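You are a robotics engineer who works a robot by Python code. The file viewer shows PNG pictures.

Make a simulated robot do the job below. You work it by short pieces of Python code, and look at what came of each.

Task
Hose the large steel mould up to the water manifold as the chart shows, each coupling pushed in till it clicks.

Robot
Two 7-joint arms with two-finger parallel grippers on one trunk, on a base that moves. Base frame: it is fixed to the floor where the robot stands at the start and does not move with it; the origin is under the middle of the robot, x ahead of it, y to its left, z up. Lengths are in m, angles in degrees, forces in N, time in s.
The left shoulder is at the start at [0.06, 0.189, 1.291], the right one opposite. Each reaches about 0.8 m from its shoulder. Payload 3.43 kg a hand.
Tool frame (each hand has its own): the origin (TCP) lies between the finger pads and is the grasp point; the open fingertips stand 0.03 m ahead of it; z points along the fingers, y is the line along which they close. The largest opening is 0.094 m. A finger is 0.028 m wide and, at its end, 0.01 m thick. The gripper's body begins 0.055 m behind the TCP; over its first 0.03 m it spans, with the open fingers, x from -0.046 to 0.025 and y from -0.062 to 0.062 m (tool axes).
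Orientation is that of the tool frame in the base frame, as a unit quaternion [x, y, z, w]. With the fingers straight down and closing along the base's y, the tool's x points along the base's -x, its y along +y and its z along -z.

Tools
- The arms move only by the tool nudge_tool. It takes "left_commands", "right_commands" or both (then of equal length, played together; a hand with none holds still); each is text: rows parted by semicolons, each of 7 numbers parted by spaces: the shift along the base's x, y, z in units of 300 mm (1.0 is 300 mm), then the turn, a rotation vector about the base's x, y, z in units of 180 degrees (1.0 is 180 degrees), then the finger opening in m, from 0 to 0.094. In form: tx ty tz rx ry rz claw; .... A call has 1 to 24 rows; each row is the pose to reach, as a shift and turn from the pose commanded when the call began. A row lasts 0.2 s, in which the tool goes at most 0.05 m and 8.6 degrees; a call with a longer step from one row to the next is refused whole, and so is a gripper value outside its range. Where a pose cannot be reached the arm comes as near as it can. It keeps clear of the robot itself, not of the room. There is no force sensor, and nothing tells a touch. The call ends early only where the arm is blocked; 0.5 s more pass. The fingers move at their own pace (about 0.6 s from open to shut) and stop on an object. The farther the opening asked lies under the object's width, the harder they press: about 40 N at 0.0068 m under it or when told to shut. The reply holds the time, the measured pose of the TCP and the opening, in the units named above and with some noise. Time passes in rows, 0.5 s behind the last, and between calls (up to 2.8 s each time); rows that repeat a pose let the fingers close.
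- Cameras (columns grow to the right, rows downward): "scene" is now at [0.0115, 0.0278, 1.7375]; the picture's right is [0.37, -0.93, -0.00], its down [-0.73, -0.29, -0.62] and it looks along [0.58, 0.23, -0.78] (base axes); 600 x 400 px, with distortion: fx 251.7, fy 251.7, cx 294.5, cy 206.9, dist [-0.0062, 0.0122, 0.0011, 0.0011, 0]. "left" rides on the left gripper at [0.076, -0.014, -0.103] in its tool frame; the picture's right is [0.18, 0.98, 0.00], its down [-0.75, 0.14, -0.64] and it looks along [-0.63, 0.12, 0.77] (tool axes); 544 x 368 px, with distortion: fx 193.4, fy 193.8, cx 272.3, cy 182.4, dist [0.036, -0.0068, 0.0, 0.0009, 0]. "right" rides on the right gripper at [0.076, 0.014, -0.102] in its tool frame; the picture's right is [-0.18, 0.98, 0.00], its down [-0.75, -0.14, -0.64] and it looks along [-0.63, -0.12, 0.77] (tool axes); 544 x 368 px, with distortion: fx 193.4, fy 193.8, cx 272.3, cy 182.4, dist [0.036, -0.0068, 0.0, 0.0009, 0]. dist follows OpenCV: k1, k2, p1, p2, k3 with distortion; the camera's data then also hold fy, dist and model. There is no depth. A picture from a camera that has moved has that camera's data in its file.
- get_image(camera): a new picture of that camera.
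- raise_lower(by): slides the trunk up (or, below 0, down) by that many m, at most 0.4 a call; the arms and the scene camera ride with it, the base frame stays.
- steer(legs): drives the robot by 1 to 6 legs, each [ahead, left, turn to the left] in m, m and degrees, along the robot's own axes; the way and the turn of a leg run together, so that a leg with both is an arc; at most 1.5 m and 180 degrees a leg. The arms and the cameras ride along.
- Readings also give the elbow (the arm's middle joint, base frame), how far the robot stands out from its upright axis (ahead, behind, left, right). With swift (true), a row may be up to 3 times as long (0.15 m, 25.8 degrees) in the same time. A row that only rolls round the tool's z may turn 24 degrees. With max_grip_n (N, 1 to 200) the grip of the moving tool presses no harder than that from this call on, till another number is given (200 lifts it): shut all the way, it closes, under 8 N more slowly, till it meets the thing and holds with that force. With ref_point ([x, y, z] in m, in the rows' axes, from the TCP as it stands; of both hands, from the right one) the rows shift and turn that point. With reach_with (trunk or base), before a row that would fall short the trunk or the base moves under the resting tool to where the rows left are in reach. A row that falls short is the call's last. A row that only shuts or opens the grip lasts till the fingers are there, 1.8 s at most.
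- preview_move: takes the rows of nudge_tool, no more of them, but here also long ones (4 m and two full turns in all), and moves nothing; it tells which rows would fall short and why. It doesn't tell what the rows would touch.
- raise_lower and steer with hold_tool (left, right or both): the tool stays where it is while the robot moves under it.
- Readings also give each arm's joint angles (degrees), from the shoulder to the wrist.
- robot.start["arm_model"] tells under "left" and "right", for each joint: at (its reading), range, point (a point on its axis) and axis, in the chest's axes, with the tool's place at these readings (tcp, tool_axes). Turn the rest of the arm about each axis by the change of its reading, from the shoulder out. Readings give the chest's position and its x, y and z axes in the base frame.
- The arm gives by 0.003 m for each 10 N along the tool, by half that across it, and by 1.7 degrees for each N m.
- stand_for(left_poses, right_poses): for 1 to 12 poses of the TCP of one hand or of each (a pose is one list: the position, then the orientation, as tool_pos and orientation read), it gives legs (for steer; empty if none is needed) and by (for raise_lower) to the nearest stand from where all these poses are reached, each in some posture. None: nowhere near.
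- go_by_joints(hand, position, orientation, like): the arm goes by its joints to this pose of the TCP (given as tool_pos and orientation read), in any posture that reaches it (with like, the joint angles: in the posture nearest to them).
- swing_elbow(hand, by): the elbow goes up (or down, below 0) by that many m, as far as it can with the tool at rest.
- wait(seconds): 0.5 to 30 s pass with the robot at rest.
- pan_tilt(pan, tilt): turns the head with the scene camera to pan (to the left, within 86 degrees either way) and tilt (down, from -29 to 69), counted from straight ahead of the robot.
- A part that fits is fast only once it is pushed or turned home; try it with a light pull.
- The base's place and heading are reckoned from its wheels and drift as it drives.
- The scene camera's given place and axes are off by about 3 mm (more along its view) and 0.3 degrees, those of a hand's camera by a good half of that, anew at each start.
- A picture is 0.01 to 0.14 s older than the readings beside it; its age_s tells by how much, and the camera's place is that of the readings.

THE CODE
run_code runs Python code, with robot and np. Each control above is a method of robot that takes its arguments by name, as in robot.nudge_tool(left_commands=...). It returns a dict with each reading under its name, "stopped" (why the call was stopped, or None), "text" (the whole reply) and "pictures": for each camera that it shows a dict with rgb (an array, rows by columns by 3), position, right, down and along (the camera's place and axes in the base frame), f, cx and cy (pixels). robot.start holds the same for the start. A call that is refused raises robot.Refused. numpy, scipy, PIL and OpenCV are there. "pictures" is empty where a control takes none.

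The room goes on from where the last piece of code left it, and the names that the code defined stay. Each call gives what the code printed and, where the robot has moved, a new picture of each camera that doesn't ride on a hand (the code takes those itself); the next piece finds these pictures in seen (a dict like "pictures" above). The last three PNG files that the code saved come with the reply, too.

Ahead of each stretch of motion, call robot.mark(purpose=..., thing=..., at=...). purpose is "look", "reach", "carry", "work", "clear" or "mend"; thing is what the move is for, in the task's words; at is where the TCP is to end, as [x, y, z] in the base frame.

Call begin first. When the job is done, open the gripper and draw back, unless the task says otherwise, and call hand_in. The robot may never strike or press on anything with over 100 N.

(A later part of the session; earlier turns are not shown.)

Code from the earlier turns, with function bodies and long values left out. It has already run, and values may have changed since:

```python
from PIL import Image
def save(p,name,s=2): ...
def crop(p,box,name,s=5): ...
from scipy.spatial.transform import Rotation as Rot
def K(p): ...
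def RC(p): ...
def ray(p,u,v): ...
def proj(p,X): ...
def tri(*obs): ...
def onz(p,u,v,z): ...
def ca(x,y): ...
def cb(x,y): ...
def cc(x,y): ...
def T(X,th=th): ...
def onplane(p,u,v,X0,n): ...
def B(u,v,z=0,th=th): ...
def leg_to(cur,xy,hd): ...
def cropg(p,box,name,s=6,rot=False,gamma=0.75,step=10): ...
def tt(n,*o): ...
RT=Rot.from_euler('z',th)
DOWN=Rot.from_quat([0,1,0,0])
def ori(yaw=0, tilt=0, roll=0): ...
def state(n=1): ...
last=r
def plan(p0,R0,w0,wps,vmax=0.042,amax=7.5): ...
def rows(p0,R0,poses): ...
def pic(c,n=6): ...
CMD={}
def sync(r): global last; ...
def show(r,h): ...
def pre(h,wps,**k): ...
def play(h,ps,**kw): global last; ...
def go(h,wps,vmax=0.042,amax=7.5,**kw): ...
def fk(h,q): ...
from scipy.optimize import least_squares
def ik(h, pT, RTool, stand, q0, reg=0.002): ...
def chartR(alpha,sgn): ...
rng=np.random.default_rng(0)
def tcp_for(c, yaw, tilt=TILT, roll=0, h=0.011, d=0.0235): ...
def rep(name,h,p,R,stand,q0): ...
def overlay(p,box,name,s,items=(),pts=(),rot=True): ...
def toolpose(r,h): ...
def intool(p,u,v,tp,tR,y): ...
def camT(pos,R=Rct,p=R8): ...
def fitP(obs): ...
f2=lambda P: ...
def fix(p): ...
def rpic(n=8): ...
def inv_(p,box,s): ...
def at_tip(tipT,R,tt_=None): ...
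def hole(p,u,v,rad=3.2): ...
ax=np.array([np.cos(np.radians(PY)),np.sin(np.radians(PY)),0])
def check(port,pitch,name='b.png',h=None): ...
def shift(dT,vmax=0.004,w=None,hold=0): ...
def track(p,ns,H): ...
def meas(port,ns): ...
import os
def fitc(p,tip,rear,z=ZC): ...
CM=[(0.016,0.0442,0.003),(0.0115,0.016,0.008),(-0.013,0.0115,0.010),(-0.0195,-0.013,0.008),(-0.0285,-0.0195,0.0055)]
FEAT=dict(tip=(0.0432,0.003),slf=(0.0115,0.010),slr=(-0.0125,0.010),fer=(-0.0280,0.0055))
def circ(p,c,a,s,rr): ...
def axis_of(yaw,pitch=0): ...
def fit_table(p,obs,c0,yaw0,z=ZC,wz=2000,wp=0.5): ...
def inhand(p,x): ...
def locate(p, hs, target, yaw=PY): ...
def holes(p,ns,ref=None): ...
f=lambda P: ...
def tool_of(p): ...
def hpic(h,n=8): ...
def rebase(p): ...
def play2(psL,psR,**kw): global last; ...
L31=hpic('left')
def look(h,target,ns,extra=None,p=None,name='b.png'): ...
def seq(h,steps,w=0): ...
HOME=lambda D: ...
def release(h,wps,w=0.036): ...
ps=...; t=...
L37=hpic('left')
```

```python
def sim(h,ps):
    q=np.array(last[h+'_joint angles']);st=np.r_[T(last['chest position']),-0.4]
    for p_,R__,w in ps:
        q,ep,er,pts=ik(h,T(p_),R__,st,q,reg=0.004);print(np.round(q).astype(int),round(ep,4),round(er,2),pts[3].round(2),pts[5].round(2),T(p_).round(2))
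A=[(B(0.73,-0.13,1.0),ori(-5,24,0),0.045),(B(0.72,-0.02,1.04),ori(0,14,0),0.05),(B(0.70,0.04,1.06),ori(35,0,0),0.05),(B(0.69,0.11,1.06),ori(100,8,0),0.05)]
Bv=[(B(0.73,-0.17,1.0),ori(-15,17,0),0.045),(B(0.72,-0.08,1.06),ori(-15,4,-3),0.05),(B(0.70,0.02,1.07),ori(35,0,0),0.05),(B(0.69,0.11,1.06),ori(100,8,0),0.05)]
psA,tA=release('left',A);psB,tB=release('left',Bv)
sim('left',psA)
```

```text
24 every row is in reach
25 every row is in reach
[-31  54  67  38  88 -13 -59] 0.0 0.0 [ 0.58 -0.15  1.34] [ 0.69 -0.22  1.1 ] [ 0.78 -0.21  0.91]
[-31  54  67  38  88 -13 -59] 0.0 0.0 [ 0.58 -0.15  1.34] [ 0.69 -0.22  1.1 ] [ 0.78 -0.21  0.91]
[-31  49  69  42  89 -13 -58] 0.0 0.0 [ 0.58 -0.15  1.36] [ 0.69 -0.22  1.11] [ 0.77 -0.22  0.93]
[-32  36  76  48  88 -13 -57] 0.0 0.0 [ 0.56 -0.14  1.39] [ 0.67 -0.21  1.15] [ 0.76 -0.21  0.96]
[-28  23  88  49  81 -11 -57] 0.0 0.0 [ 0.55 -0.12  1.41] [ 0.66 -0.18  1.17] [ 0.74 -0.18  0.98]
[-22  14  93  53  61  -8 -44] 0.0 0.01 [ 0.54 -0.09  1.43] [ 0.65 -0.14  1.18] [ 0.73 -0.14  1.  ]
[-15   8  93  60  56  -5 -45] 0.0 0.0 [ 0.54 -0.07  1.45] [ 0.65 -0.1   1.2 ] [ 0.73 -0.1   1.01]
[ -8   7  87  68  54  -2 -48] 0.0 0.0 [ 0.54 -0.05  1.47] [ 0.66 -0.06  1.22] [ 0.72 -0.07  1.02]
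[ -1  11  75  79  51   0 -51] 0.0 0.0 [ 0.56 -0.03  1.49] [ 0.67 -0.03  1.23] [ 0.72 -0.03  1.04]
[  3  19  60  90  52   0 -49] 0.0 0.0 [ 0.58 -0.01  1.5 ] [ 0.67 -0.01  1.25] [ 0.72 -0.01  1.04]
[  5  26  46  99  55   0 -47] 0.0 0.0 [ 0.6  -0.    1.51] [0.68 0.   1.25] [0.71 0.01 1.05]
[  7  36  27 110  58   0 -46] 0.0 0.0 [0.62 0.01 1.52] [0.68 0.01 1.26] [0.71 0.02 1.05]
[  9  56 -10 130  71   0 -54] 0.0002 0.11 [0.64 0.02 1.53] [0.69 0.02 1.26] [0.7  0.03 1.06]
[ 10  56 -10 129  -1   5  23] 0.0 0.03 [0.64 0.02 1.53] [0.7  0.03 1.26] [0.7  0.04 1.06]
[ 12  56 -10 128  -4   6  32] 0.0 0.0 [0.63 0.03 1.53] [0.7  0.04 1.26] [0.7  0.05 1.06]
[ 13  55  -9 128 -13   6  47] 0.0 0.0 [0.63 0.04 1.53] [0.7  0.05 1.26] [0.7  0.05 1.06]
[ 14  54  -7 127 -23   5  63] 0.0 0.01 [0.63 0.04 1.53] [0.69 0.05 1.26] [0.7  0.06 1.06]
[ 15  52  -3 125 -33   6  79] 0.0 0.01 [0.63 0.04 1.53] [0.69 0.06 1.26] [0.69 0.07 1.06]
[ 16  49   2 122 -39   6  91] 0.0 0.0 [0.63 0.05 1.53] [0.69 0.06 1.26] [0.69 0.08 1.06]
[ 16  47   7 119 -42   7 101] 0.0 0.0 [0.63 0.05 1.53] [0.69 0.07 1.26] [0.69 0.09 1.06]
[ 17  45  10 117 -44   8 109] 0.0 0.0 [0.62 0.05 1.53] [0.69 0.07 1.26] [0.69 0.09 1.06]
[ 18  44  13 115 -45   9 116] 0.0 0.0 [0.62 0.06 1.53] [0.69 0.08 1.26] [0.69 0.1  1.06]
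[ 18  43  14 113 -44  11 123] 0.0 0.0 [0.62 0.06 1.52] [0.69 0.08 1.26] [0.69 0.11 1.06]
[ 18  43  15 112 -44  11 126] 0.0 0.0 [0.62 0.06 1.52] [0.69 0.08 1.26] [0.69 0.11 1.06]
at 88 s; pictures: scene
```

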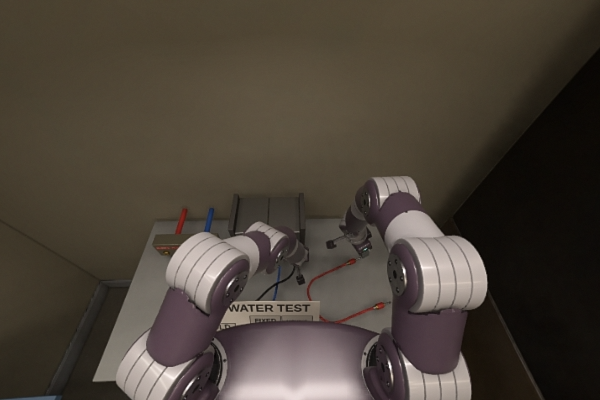

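```python
Bv=[(B(0.73,-0.17,1.0),ori(-12,17,0),0.045),(B(0.72,-0.08,1.06),ori(-10,4,-3),0.05),(B(0.70,0.02,1.07),ori(35,0,0),0.05),(B(0.69,0.11,1.06),ori(95,8,0),0.05)]
ps,t=release('left',Bv);sim('left',ps)
if 'every row' in t:r=play('left',ps)
S37=pic('scene',4);L37=hpic('left');fl=cropg(L37,(0,0,544,260),'l.png',3,True,step=20)
```

```text
23 every row is in reach
[-31  54  67  38  88 -13 -59] 0.0 0.0 [ 0.58 -0.15  1.34] [ 0.69 -0.22  1.1 ] [ 0.78 -0.21  0.91]
[-31  54  67  38  88 -13 -59] 0.0 0.0 [ 0.58 -0.15  1.34] [ 0.69 -0.22  1.1 ] [ 0.78 -0.21  0.91]
[-31  48  69  42  89 -13 -58] 0.0 0.0 [ 0.58 -0.15  1.36] [ 0.69 -0.22  1.12] [ 0.77 -0.22  0.93]
[-32  36  74  50  88 -12 -58] 0.0 0.0 [ 0.57 -0.15  1.39] [ 0.67 -0.21  1.15] [ 0.75 -0.21  0.96]
[-28  29  74  59  84  -7 -64] 0.0 0.0 [ 0.57 -0.13  1.42] [ 0.67 -0.18  1.18] [ 0.74 -0.19  0.98]
[-23  25  68  72  81  -3 -70] 0.0 0.0 [ 0.58 -0.11  1.45] [ 0.67 -0.15  1.2 ] [ 0.73 -0.16  1.01]
[-17  30  49  90  78   0 -72] 0.0 0.0 [ 0.6  -0.09  1.49] [ 0.68 -0.12  1.23] [ 0.72 -0.13  1.03]
[-10  43  16 113  66   3 -66] 0.0 0.01 [ 0.63 -0.07  1.52] [ 0.7  -0.08  1.26] [ 0.72 -0.1   1.05]
[ -5  51  -1 122  36   5 -36] 0.0 0.01 [ 0.64 -0.05  1.53] [ 0.71 -0.06  1.27] [ 0.72 -0.07  1.06]
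[ -2  52  -4 125  29   5 -25] 0.0 0.0 [ 0.64 -0.03  1.53] [ 0.7  -0.04  1.27] [ 0.71 -0.05  1.06]
[  0  52  -6 127  21   5 -12] 0.0 0.0 [ 0.64 -0.02  1.54] [ 0.7  -0.02  1.27] [ 0.71 -0.03  1.07]
[  3  52  -7 128  13   5   1] 0.0 0.0 [ 0.63 -0.01  1.54] [ 0.7  -0.01  1.27] [ 0.71 -0.01  1.07]
[  5  52  -7 128   7   6  13] 0.0 0.0 [ 0.63 -0.    1.54] [0.7  0.   1.27] [0.7  0.   1.07]
[  7  52  -7 128   2   7  24] 0.0 0.0 [0.63 0.01 1.54] [0.7  0.01 1.27] [0.7  0.01 1.07]
[  9  52  -7 128  -4   7  35] 0.0 0.0 [0.63 0.02 1.54] [0.7  0.03 1.27] [0.7  0.03 1.07]
[ 10  52  -6 127 -13   6  50] 0.0 0.0 [0.63 0.02 1.54] [0.7  0.04 1.27] [0.7  0.04 1.07]
[ 12  50  -3 126 -23   6  65] 0.0 0.0 [0.63 0.03 1.54] [0.69 0.04 1.27] [0.7  0.05 1.07]
[ 13  48   2 123 -31   6  79] 0.0 0.0 [0.63 0.04 1.54] [0.69 0.05 1.27] [0.69 0.07 1.07]
[ 15  45   8 120 -37   7  91] 0.0 0.0 [0.62 0.04 1.54] [0.69 0.06 1.27] [0.69 0.08 1.07]
[ 16  43  13 116 -40   8 101] 0.0 0.0 [0.62 0.05 1.53] [0.69 0.07 1.27] [0.69 0.09 1.07]
[ 17  41  17 113 -43   9 109] 0.0 0.0 [0.62 0.05 1.53] [0.69 0.07 1.27] [0.69 0.1  1.06]
[ 18  40  20 110 -44  11 117] 0.0 0.0 [0.62 0.06 1.53] [0.69 0.08 1.26] [0.69 0.11 1.06]
[ 18  40  21 109 -44  11 120] 0.0 0.0 [0.62 0.06 1.52] [0.69 0.08 1.26] [0.69 0.11 1.06]
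t 93.9 left T [0.6875 0.1112 1.0627] yaw,tilt,roll [95.3  7.8 -0.1] w 0.0494 q [17.8, 48.5, 4.0, 119.5, -51.7, 9.7, 128.5] elb [0.6187 0.0602 1.5297] chest [ 0.3089 -0.2093  1.3544] stopped None
  err [-0.0025  0.0012  0.0027] 0.35
at 94 s; pictures: scene, l.png
```

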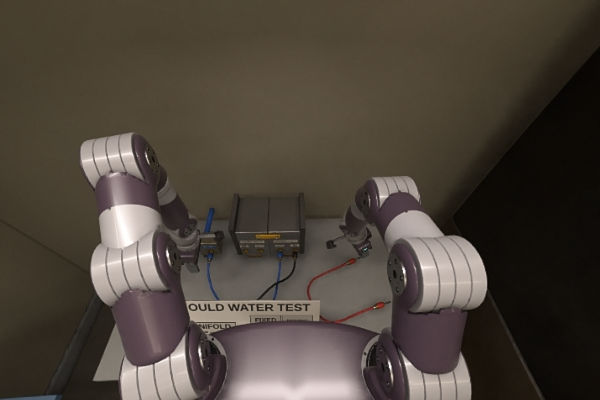

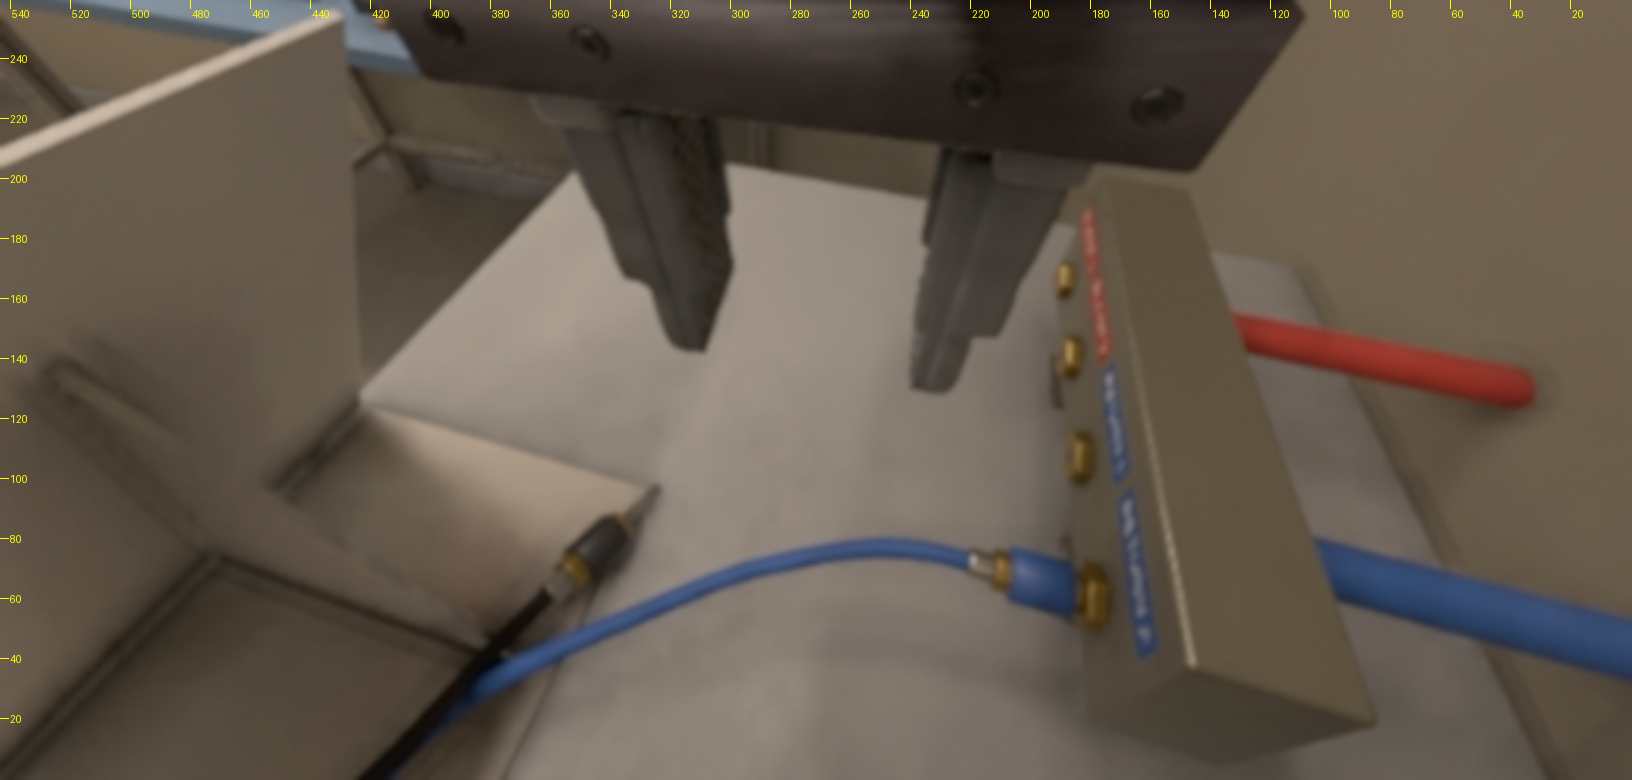

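```python
f37=cropg(L37,(305,20,400,115),'a.png',11,True,gamma=0.5)
for z in(0.83,0.84,0.85):print(z,[T(onz(*fl(*q),z)).round(3) for q in[(657,489),(597,547),(552,590),(480,672),(362,778)]])
print('plate corner',T(onz(*fl(660,490),0.8235)),'plate front',T(onz(*fl(360,403),0.8235)),'rib foot',T(onz(*fl(512,655),0.8235)),T(onz(*fl(213,557),0.8235)),'top corner',T(onplane(*fl(341,17),B(0,0.14),B(0,1))))
fs=cropg(S37,(170,240,330,325),'s.png',9,gamma=0.6)
```

```text
0.83 [array([0.6  , 0.136, 0.83 ]), array([0.585, 0.102, 0.83 ]), array([0.575, 0.08 , 0.83 ]), array([0.563, 0.044, 0.83 ]), array([0.542, 0.004, 0.83 ])]
0.84 [array([0.604, 0.133, 0.84 ]), array([0.589, 0.099, 0.84 ]), array([0.579, 0.078, 0.84 ]), array([0.568, 0.044, 0.84 ]), array([0.548, 0.005, 0.84 ])]
0.85 [array([0.607, 0.129, 0.85 ]), array([0.593, 0.097, 0.85 ]), array([0.583, 0.076, 0.85 ]), array([0.573, 0.043, 0.85 ]), array([0.553, 0.005, 0.85 ])]
plate corner [0.5999 0.1387 0.8235] plate front [0.4017 0.1379 0.8235] rib foot [0.57   0.0536 0.8235] [0.404  0.0503 0.8235] top corner [0.5468 0.14   1.082 ]
at 94 s; pictures: a.png, s.png
```

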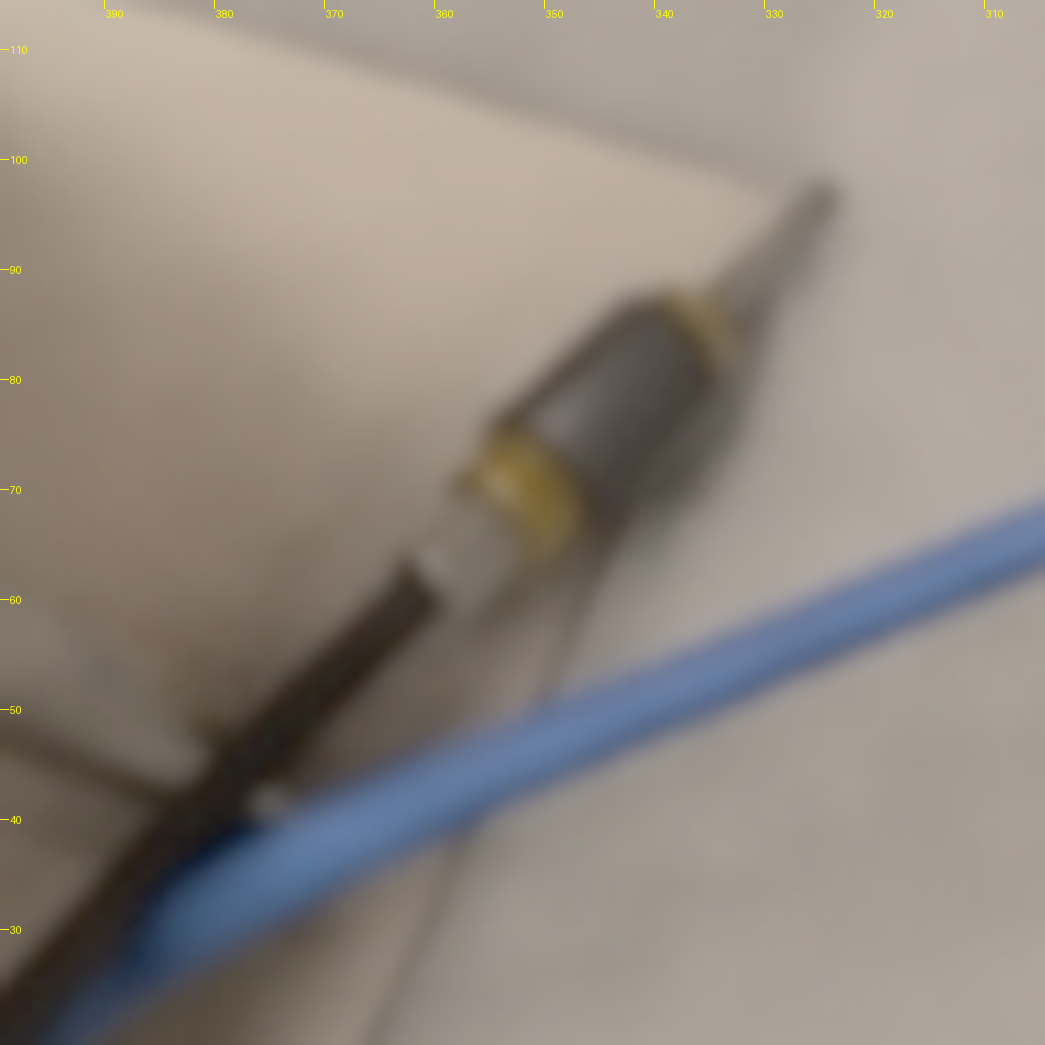

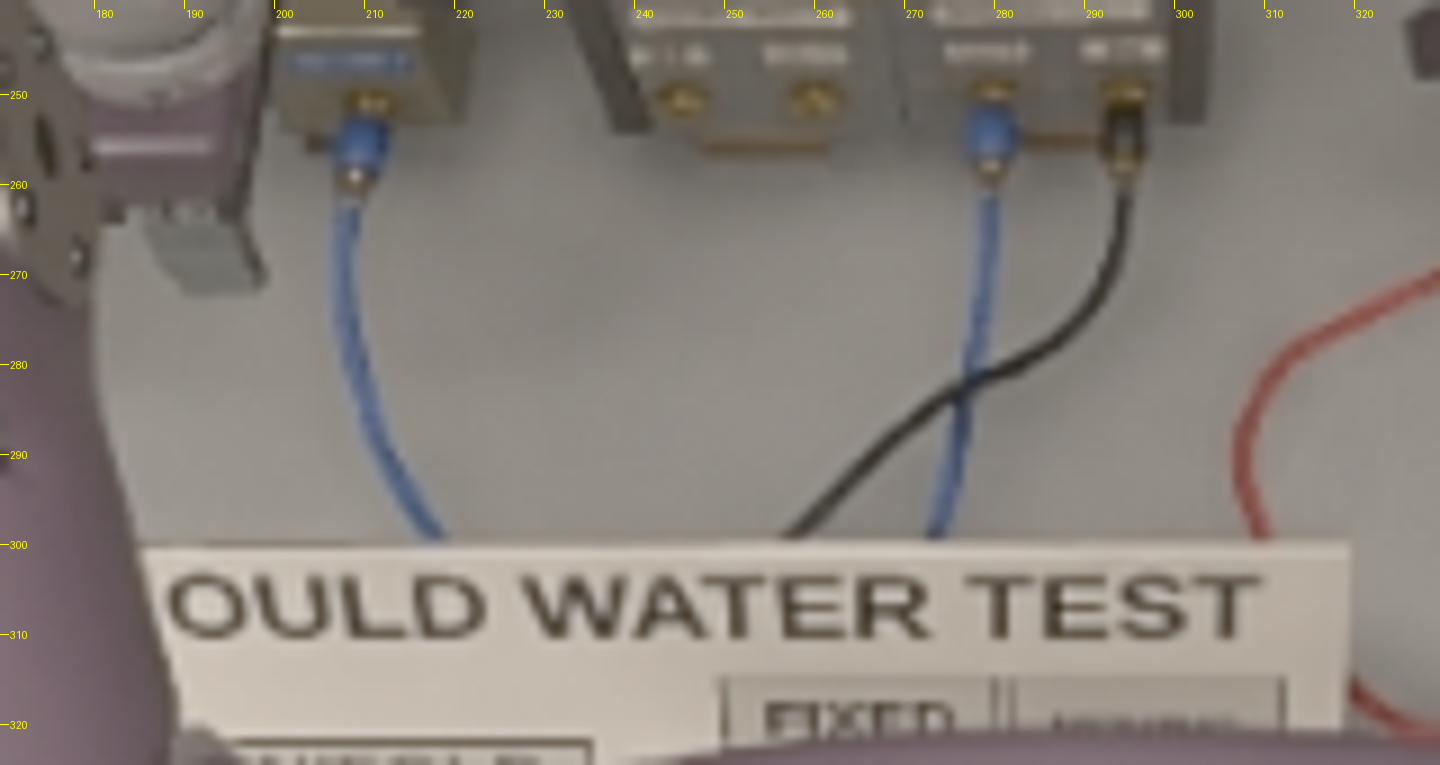

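```python
def fit_axis(p,pts,x0,ztip=None,w=1500):
    # pts: list of (s, (u,v)) on the axis; optional several pictures
    def f(x):
        c=B(*x[:3]);a=axis_of(x[3],x[4]);e=[proj(pp_,c+a*s_)-np.array(uv) for pp_,s_,uv in pts]
        return np.r_[np.concatenate(e),0 if ztip is None else ((c+a*0.043)[2]-ztip)*w]
    s=least_squares(f,x0,x_scale=[.001,.001,.001,1,1]);print('fit',s.x,s.fun.round(2));return s.x
pts37=[(L37,0.0435,(324.6,96.9)),(L37,0.0115,(337.2,83.8)),(L37,-0.013,(350.3,71.6)),(L37,-0.0285,(360.6,60.8))]
x=fit_axis(L37,pts37,[0.59,0.1,0.84,66,-20],0.8245);fit_axis(L37,pts37,[0.59,0.1,0.84,66,-20],0.84)
overlay(L37,(315,50,375,105),'a.png',15,[(B(*x[:3]),axis_of(*x[3:]),CM)])
def boxpts(lo,hi,n=0.008):
    g=np.stack(np.meshgrid(*[np.linspace(l,h,max(2,int((h-l)/n)+1)) for l,h in zip(lo,hi)],indexing='ij'),-1).reshape(-1,3);return g
def handpts(h,w):
    P_={'fing':np.vstack([boxpts([-.014,s*w/2 if s>0 else -w/2-.01,.013],[.014,w/2+.01 if s>0 else -w/2,.03],.004) for s in(1,-1)]+[boxpts([-.014,-w/2-.02,-.055],[.014,w/2+.02,.013])]),
        'body':np.vstack([boxpts([-.027,-.058,-.115],[.027,.058,-.055]),boxpts([-.046,-.025,-.11],[-.025,.025,-.055])])}
    an=np.linspace(0,6.28,24);P_['flange']=np.array([[.046*np.cos(a),.046*np.sin(a),z] for a in an for z in np.linspace(-.17,-.11,7)])
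    d=rng.normal(size=(400,3));d/=np.linalg.norm(d,axis=1)[:,None]
    P_['wrist']=d*0.055+[0,0,-.205];P_['cam']=d*0.028+[0.083,0.014 if h=='right' else -0.014,-0.11];return P_
from scipy.spatial import cKDTree
def chartpts(u0):
    s_=np.linspace(0,0.298,60);pan=np.array([[u0+0.5*t,v,0.825+0.866*t] for t in s_ for v in np.arange(-0.283,0.141,0.005)])
    rib=np.array([[u0+a*0.113+b*0.175,v,0.825+a*0.2] for v in(0.052,0.059,-0.2,-0.207) for a in np.linspace(0,1,45) for b in np.linspace(0,1,36) if a+b<=1.001])
    return cKDTree(np.vstack([pan,rib]))
CH=chartpts(0.400)
def clear(h,p,R,w):
    out={}
    for k,v in handpts(h,w).items():
        X=RT.inv().apply(R.apply(v)+p);out[k]=round(CH.query(X)[0].min(),3)
        if k=='fing':out['zmin']=round(X[:,2].min(),4)
    return out
def grasp_pose(c,yaw,pitch,rel=25,roll=0,h=0.011,d=0.024):
    # hand leaned rel degrees against the coupling's own axis, then rolled about that axis
    Rc_=RT*Rot.from_euler('z',yaw,degrees=True)*Rot.from_euler('y',-pitch,degrees=True)
    R=Rc_*Rot.from_euler('x',roll,degrees=True)*Rot.from_euler('y',-rel,degrees=True)*DOWN
    t=np.radians(rel);s=np.array([-(h*np.cos(t)-d*np.sin(t)),0,h*np.sin(t)+d*np.cos(t)]);return B(*c)-R.apply(s),R
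for roll in(10,15,20,25,30):
    pg,Rg=grasp_pose(x[:3],x[3],x[4],24,roll);print(roll,T(pg).round(3),clear('left',pg,Rg,0.03));rep('','left',T(pg),Rg,np.r_[T(last['chest position']),-0.4],last['left_joint angles'])
```

```text
fit [  0.5893   0.1005   0.8402  77.4735 -21.3983] [-0.53  0.38  0.85 -0.43  0.43 -0.85 -0.73  0.85  0.02]
fit [  0.5968   0.0958   0.859   80.2162 -26.2433] [-0.48  0.33  0.72 -0.3   0.38 -0.79 -0.6   0.73  0.02]
10 [0.593 0.098 0.866] {'fing': np.float64(0.032), 'zmin': np.float64(0.832), 'body': np.float64(0.023), 'flange': np.float64(0.041), 'wrist': np.float64(0.02), 'cam': np.float64(0.053)}
 [ 0.3089 -0.2093  1.3544 -0.4   ] [ 22  57  58  69 -83   8 135] 0.000 0.0 elb [0.61 0.08 1.34] wr [0.62 0.08 1.07]
15 [0.595 0.097 0.866] {'fing': np.float64(0.032), 'zmin': np.float64(0.8302), 'body': np.float64(0.025), 'flange': np.float64(0.05), 'wrist': np.float64(0.038), 'cam': np.float64(0.059)}
 [ 0.3089 -0.2093  1.3544 -0.4   ] [ 20  69  36  84 -82  10 135] 0.000 0.0 elb [0.65 0.08 1.34] wr [0.64 0.08 1.06]
20 [0.597 0.097 0.865] {'fing': np.float64(0.033), 'zmin': np.float64(0.8285), 'body': np.float64(0.027), 'flange': np.float64(0.059), 'wrist': np.float64(0.056), 'cam': np.float64(0.065)}
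 [ 0.3089 -0.2093  1.3544 -0.4   ] [ 18  81  13  95 -71  13 124] 0.000 0.0 elb [0.67 0.07 1.33] wr [0.66 0.07 1.06]
25 [0.599 0.096 0.864] {'fing': np.float64(0.032), 'zmin': np.float64(0.8269), 'body': np.float64(0.031), 'flange': np.float64(0.068), 'wrist': np.float64(0.073), 'cam': np.float64(0.071)}
 [ 0.3089 -0.2093  1.3544 -0.4   ] [ 16  87   5  96 -54  18 107] 0.000 0.0 elb [0.67 0.06 1.33] wr [0.67 0.06 1.05]
30 [0.6   0.095 0.864] {'fing': np.float64(0.031), 'zmin': np.float64(0.8253), 'body': np.float64(0.035), 'flange': np.float64(0.077), 'wrist': np.float64(0.089), 'cam': np.float64(0.077)}
 [ 0.3089 -0.2093  1.3544 -0.4   ] [ 14  89   3  93 -44  24  97] 0.000 0.0 elb [0.68 0.05 1.32] wr [0.69 0.06 1.05]
at 94 s; pictures: a.png
```

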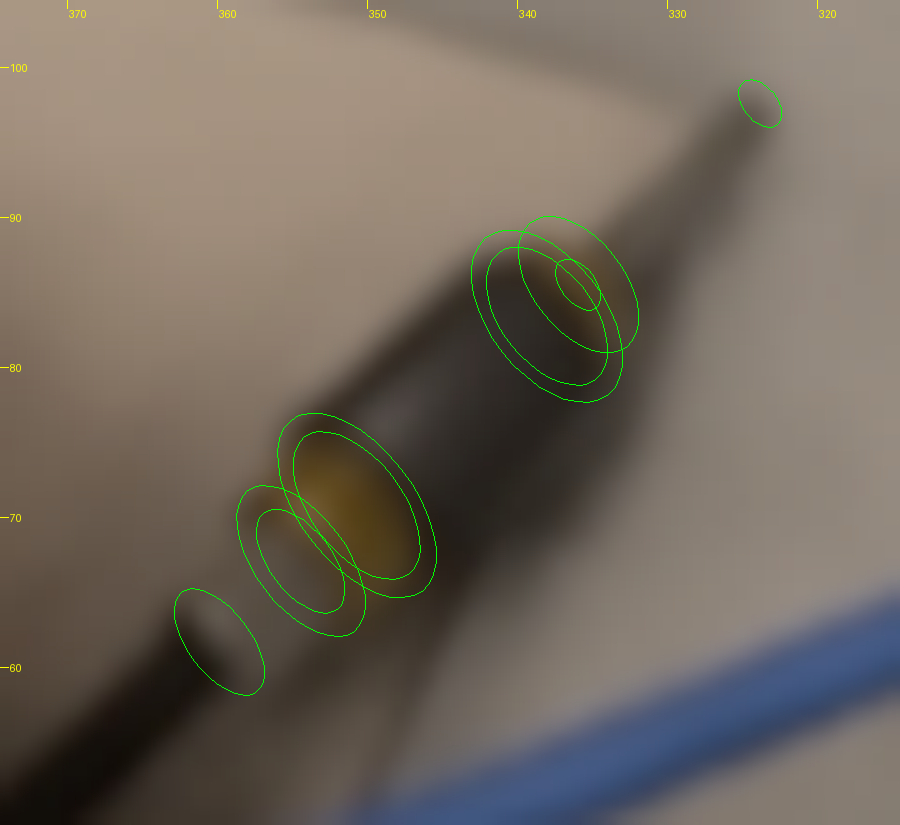

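```python
rebase(L37)
pg,Rg=grasp_pose(x[:3],x[3],x[4],24,22);zf_=Rg.apply([0,0,1])
wp=[(pg-zf_*0.13+B(0.01,0,0),Rg,0.04),(pg-zf_*0.06,Rg,0.04)]
ps=pre('left',wp,vmax=0.03);print([min(v for k,v in clear('left',p_,R__,w).items() if k!='zmin') for p_,R__,w in ps])
r=play('left',ps)
L38=hpic('left');fl=cropg(L38,(0,0,544,260),'l.png',3,True,step=20);f38=overlay(L38,(235,50,325,160),'a.png',9,[(B(*x[:3]),axis_of(*x[3:]),CM)]);cropg(L38,(235,50,325,160),'b.png',9,True,gamma=0.5)
```

```text
8 every row is in reach
[np.float64(0.087), np.float64(0.078), np.float64(0.069), np.float64(0.063), np.float64(0.062), np.float64(0.059), np.float64(0.045), np.float64(0.039)]
t 96.0 left T [0.615  0.0879 0.9219] yaw,tilt,roll [69.1  0.9 20.4] w 0.0403 q [14.2, 74.7, 5.8, 105.5, -51.1, 16.0, 106.5] elb [0.6725 0.0563 1.3861] chest [ 0.309  -0.2092  1.3544] stopped None
  err [-0.0017 -0.      0.0007] 0.15
at 96 s; pictures: scene, l.png, a.png, b.png
```

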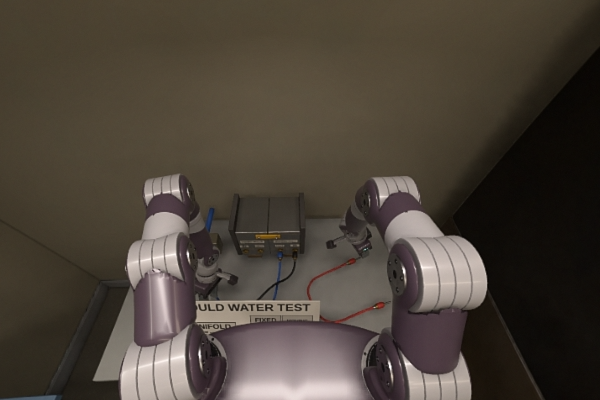

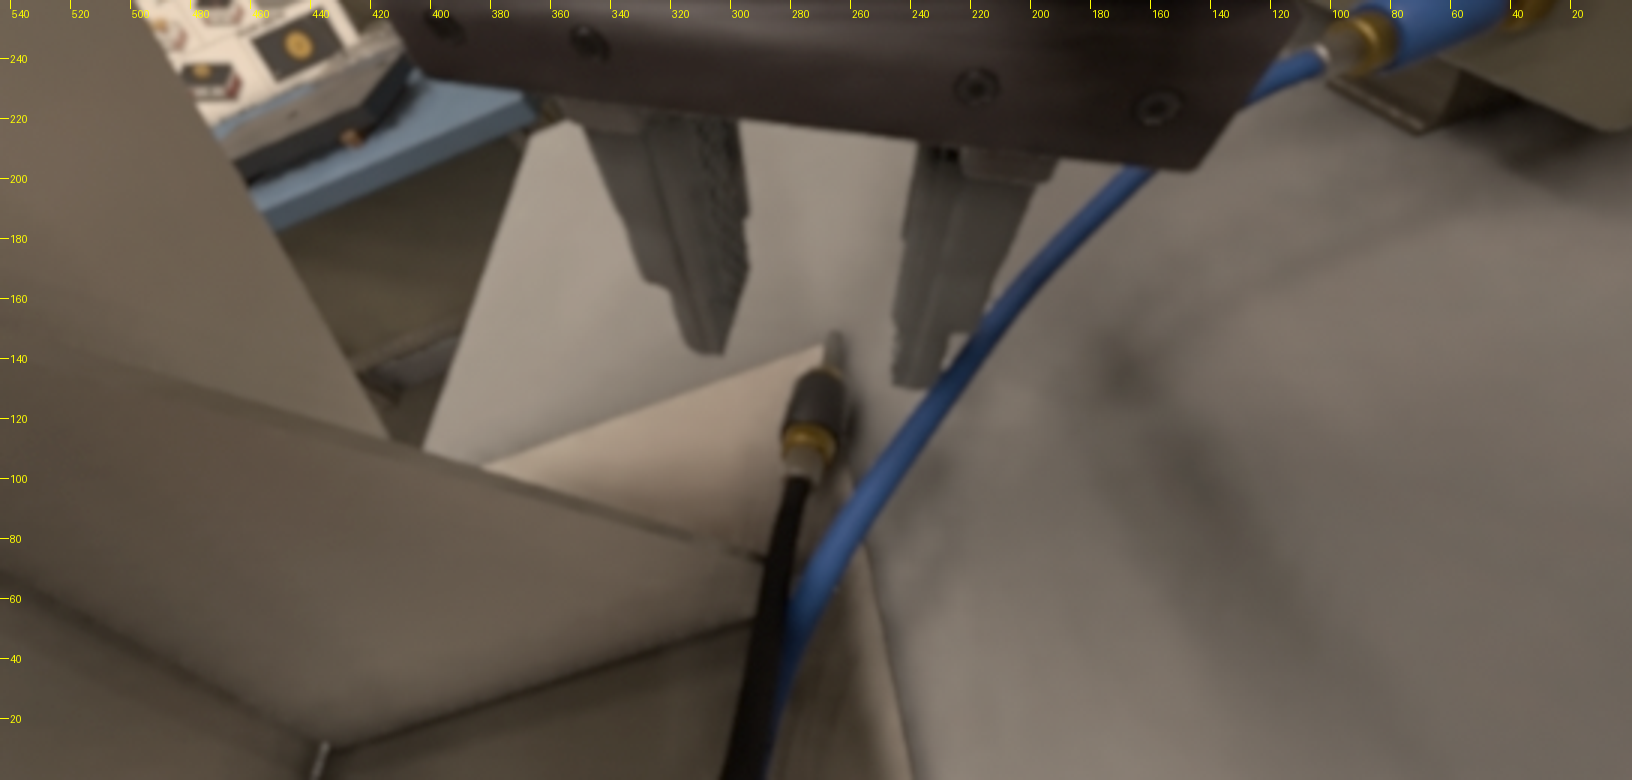

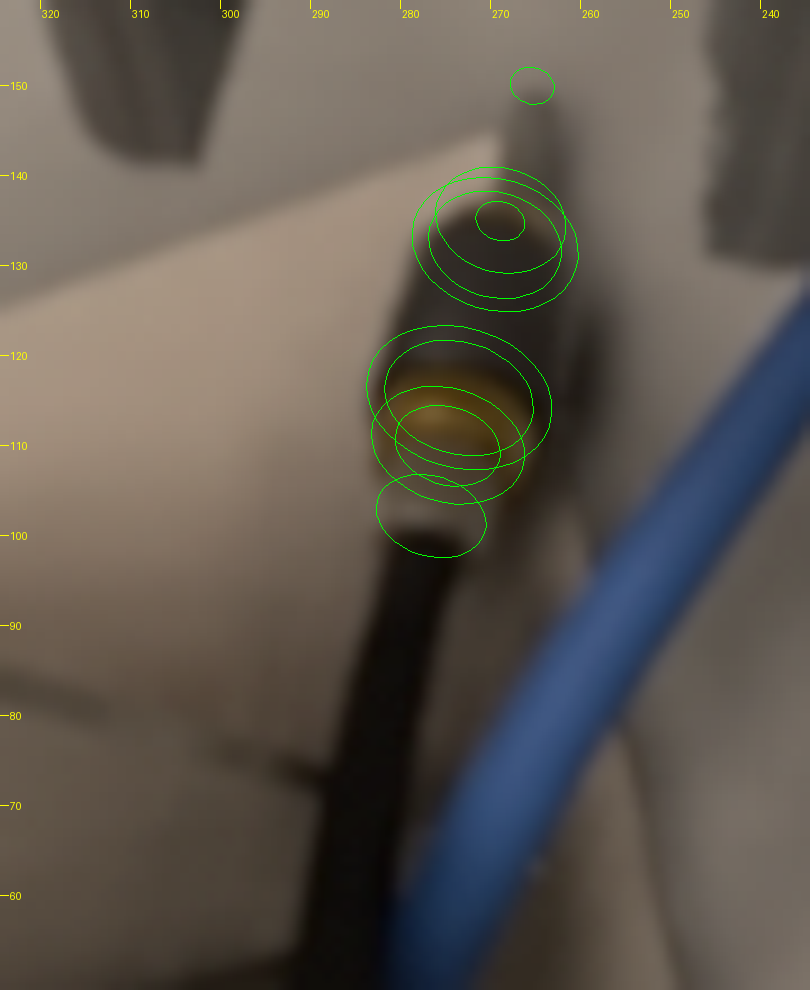

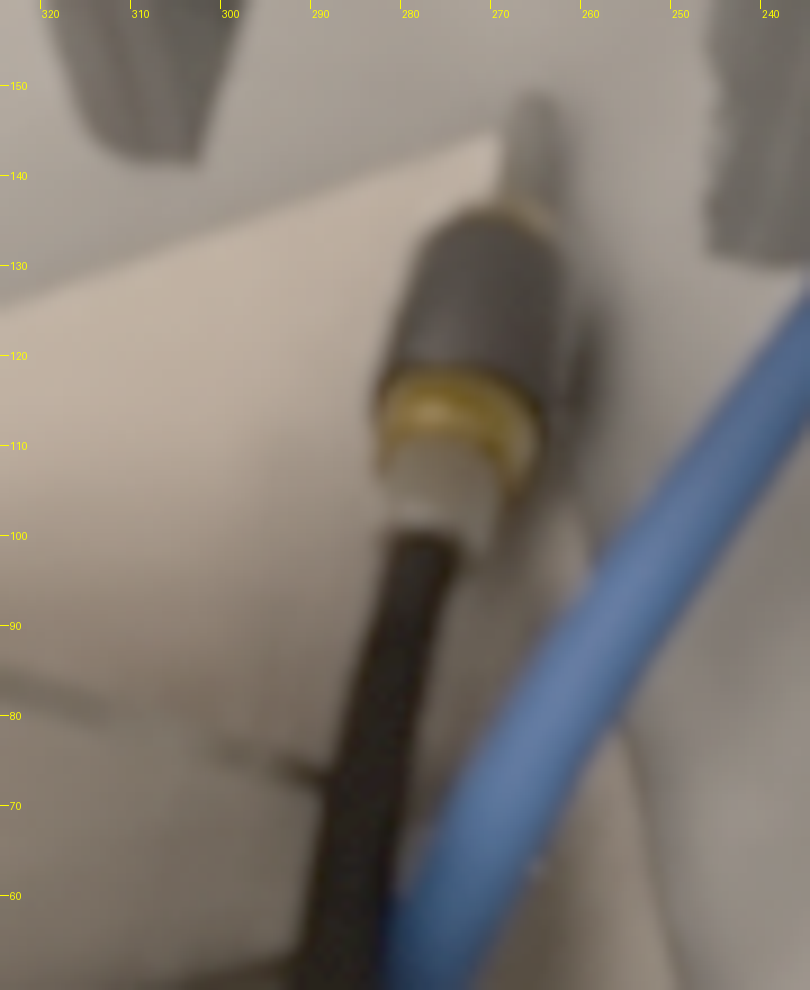

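```python
o38=dict(tip=(265,149.4),slf=(270,136.4),slr=(274.2,118.8),fer=(277.5,101.7))
def f(x):
    c=B(*x[:3]);a=axis_of(x[3],x[4])
    return np.r_[np.concatenate([proj(L37,c+a*s_)-np.array(uv) for _,s_,uv in pts37])*0.6,np.concatenate([circ(L38,c,a,*FEAT[k])-uv for k,uv in o38.items()])]
s=least_squares(f,x,x_scale=[.001,.001,.001,1,1]);x=s.x;print(x,s.fun.round(1),'tip',T(B(*x[:3])+axis_of(*x[3:])*0.043))
fl37=inv_(L37,(0,0,544,260),3)
c37=np.array([(440,720),(470,692),(520,664),(590,633),(660,603),(740,572),(820,552),(890,546),(960,558)],float)
from scipy.interpolate import interp1d
dense=interp1d(np.arange(len(c37)),c37,axis=0)(np.linspace(0,len(c37)-1,300))
blue=[]
for q in[(800,622),(828,560),(868,490),(912,430),(965,355),(1020,290),(1090,220),(1145,175)]:
    best=min((tri(fl(*q),fl37(*d_)) for d_ in dense),key=lambda t:t[1][0]);blue.append(best[0]);print(T(best[0]).round(3),best[1][0].round(4))
blue=interp1d(np.arange(len(blue)),np.array(blue),axis=0)(np.linspace(0,len(blue)-1,80))
for roll in(14,18,22):
    pg,Rg=grasp_pose(x[:3],x[3],x[4],24,roll);zf_=Rg.apply([0,0,1])
    bt=Rg.inv().apply(blue-pg);m=np.abs(bt[:,0])<0.018
    print(roll,clear('left',pg,Rg,0.03),'blue in tool',bt[m][[0,-1]].round(3) if m.any() else None)
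```

```text
[  0.5856   0.1026   0.8308  74.6487 -17.529 ] [-0.6  0.2  0.5 -0.4  0.4 -0.6 -0.3  0.5  0.3  0.2 -0.2 -0.4 -0.  -0.1
  0.1  0.3] tip [0.5964 0.1422 0.8179]
[0.571 0.044 0.829] 0.0
[0.588 0.05  0.851] 0.0
[0.605 0.057 0.867] 0.0
[0.62  0.069 0.865] 0.0
[0.64  0.083 0.868] 0.0
[0.663 0.102 0.861] 0.0
[0.693 0.119 0.86 ] 0.0
[0.715 0.127 0.862] 0.0
14 {'fing': np.float64(0.031), 'zmin': np.float64(0.8201), 'body': np.float64(0.019), 'flange': np.float64(0.037), 'wrist': np.float64(0.029), 'cam': np.float64(0.051)} blue in tool [[ 0.017 -0.034 -0.019]
 [-0.016 -0.055 -0.02 ]]
18 {'fing': np.float64(0.031), 'zmin': np.float64(0.8187), 'body': np.float64(0.02), 'flange': np.float64(0.044), 'wrist': np.float64(0.043), 'cam': np.float64(0.056)} blue in tool [[ 0.017 -0.031 -0.021]
 [-0.017 -0.051 -0.024]]
22 {'fing': np.float64(0.031), 'zmin': np.float64(0.8173), 'body': np.float64(0.022), 'flange': np.float64(0.051), 'wrist': np.float64(0.057), 'cam': np.float64(0.06)} blue in tool [[ 0.018 -0.027 -0.023]
 [-0.016 -0.046 -0.027]]
at 96 s; pictures: none, as the robot has not moved
```

```python
def f(x):
    c=B(*x[:3]);a=axis_of(x[3],x[4])
    e37=np.array([proj(L37,c+a*s_)-np.array(uv) for _,s_,uv in pts37])
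    return np.r_[(e37-e37.mean(0)*0.8).ravel()*0.6,np.concatenate([circ(L38,c,a,*FEAT[k])-uv for k,uv in o38.items()]),((c+a*0.043)[2]-0.8235)*2000]
s=least_squares(f,x,x_scale=[.001,.001,.001,1,1]);x=s.x;print(x,s.fun.round(1),'tip',T(B(*x[:3])+axis_of(*x[3:])*0.043))
for roll in(16,18,20):
    pg,Rg=grasp_pose(x[:3],x[3],x[4],24,roll,d=0.0245);bt=Rg.inv().apply(blue-pg);m=np.abs(bt[:,0])<0.018
    print(roll,clear('left',pg,Rg,0.03),'blue in tool',bt[m][[0,-1]].round(3))
rebase(L38)
pg,Rg=grasp_pose(x[:3],x[3],x[4],24,17,d=0.0245);zf_=Rg.apply([0,0,1])
wp=[(pg-zf_*0.035,Rg,0.031),(pg-zf_*0.012,Rg,0.030)]
ps=pre('left',wp,vmax=0.015);print([min(v for k,v in clear('left',p_,R__,w).items() if k!='zmin') for p_,R__,w in ps])
r=play('left',ps)
L39=hpic('left');overlay(L39,(230,90,310,195),'a.png',9,[(B(*x[:3]),axis_of(*x[3:]),CM)]);cropg(L39,(230,90,310,195),'b.png',9,True,gamma=0.5)
```

```text
[  0.5874   0.0982   0.8378  75.7238 -19.3964] [-0.6  0.3  0.6 -0.4  0.6 -0.8  0.1  0.1  0.3  0.1 -0.2 -0.1 -0.1  0.2
  0.1  0.1 -0. ] tip [0.5974 0.1375 0.8235]
16 {'fing': np.float64(0.029), 'zmin': np.float64(0.8273), 'body': np.float64(0.02), 'flange': np.float64(0.046), 'wrist': np.float64(0.038), 'cam': np.float64(0.059)} blue in tool [[ 0.017 -0.03  -0.011]
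 [-0.017 -0.052 -0.014]]
18 {'fing': np.float64(0.029), 'zmin': np.float64(0.8266), 'body': np.float64(0.021), 'flange': np.float64(0.05), 'wrist': np.float64(0.045), 'cam': np.float64(0.061)} blue in tool [[ 0.018 -0.029 -0.012]
 [-0.018 -0.051 -0.016]]
20 {'fing': np.float64(0.029), 'zmin': np.float64(0.8259), 'body': np.float64(0.022), 'flange': np.float64(0.053), 'wrist': np.float64(0.051), 'cam': np.float64(0.063)} blue in tool [[ 0.017 -0.028 -0.013]
 [-0.016 -0.048 -0.018]]
5 every row is in reach
[np.float64(0.035), np.float64(0.032), np.float64(0.025), np.float64(0.021), np.float64(0.02)]
t 97.2 left T [0.595  0.0914 0.8769] yaw,tilt,roll [70.   3.6 15.8] w 0.0303 q [16.5, 68.9, 31.9, 88.9, -87.2, 12.4, 141.2] elb [0.6515 0.0613 1.3483] chest [ 0.3092 -0.2091  1.3544] stopped None
  err [-0.0016 -0.0007  0.0019] 0.28
at 97 s; pictures: scene, a.png, b.png
```

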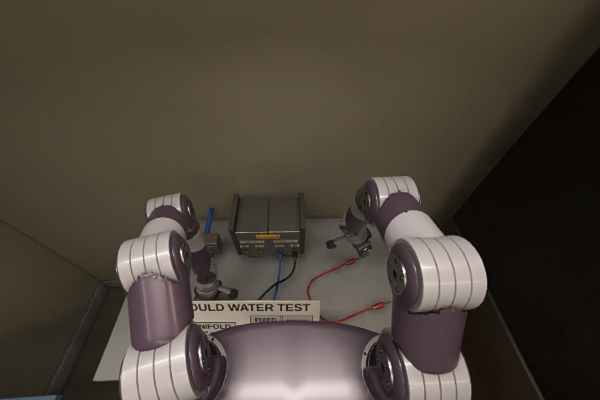

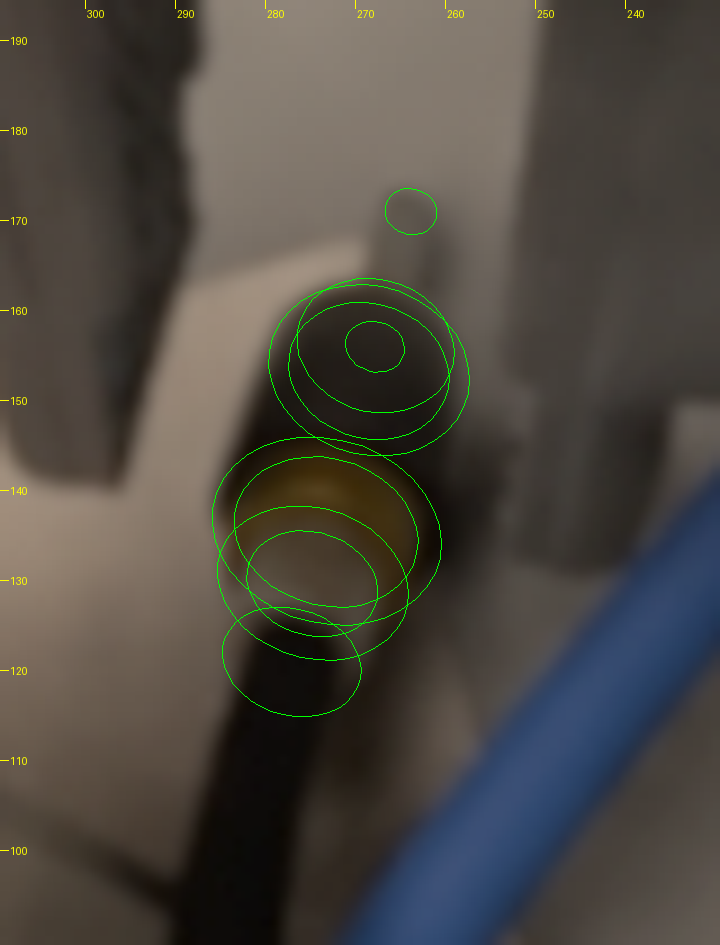

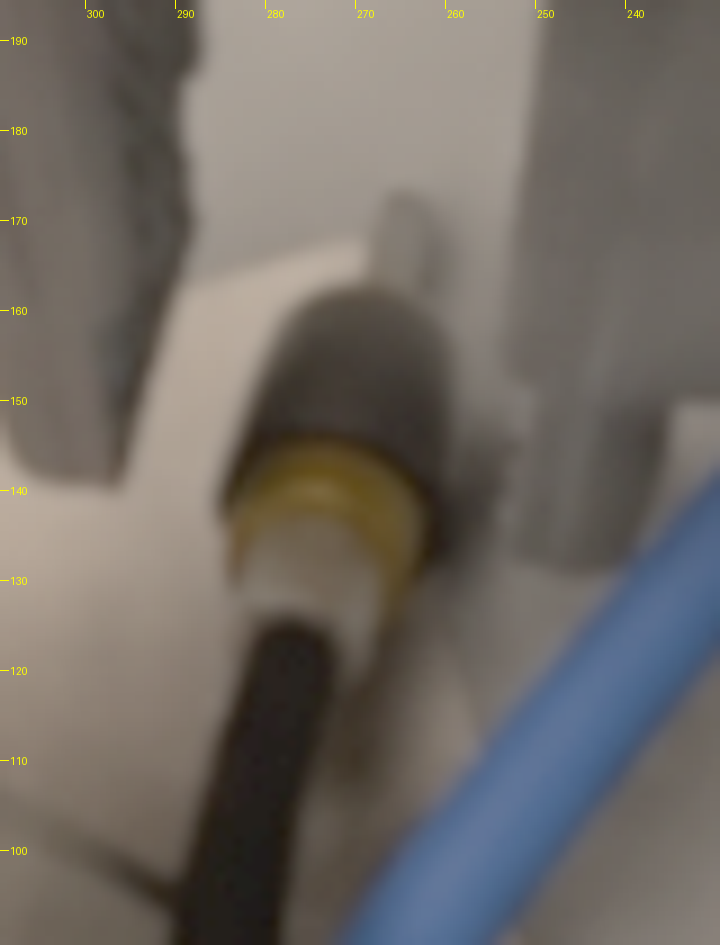

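```python
r=play('left',[(pg-zf_*0.005,Rg,0.03),(pg+zf_*0.0018,Rg,0.03),(pg+zf_*0.0018,Rg,0.03),(pg+zf_*0.0018,Rg,0.0)])
L40=hpic('left');cropg(L40,(235,100,305,200),'t1.png',10,True,gamma=0.5);cropg(L31,(235,100,305,200),'t2.png',10,True,gamma=0.5)
Image.fromarray(np.hstack([np.array(Image.open('t1.png')),np.array(Image.open('t2.png'))])).save('c.png');os.remove('t1.png');os.remove('t2.png')
```

```text
t 98.6 left T [0.5917 0.0939 0.8647] yaw,tilt,roll [70.2  4.4 16. ] w 0.0191 q [16.7, 71.6, 31.2, 87.8, -91.5, 13.0, 145.6] elb [0.6504 0.0612 1.3354] chest [ 0.3098 -0.2079  1.3531] stopped None
  err [-0.0016 -0.0003  0.0029] 0.59
at 99 s; pictures: scene, c.png
```

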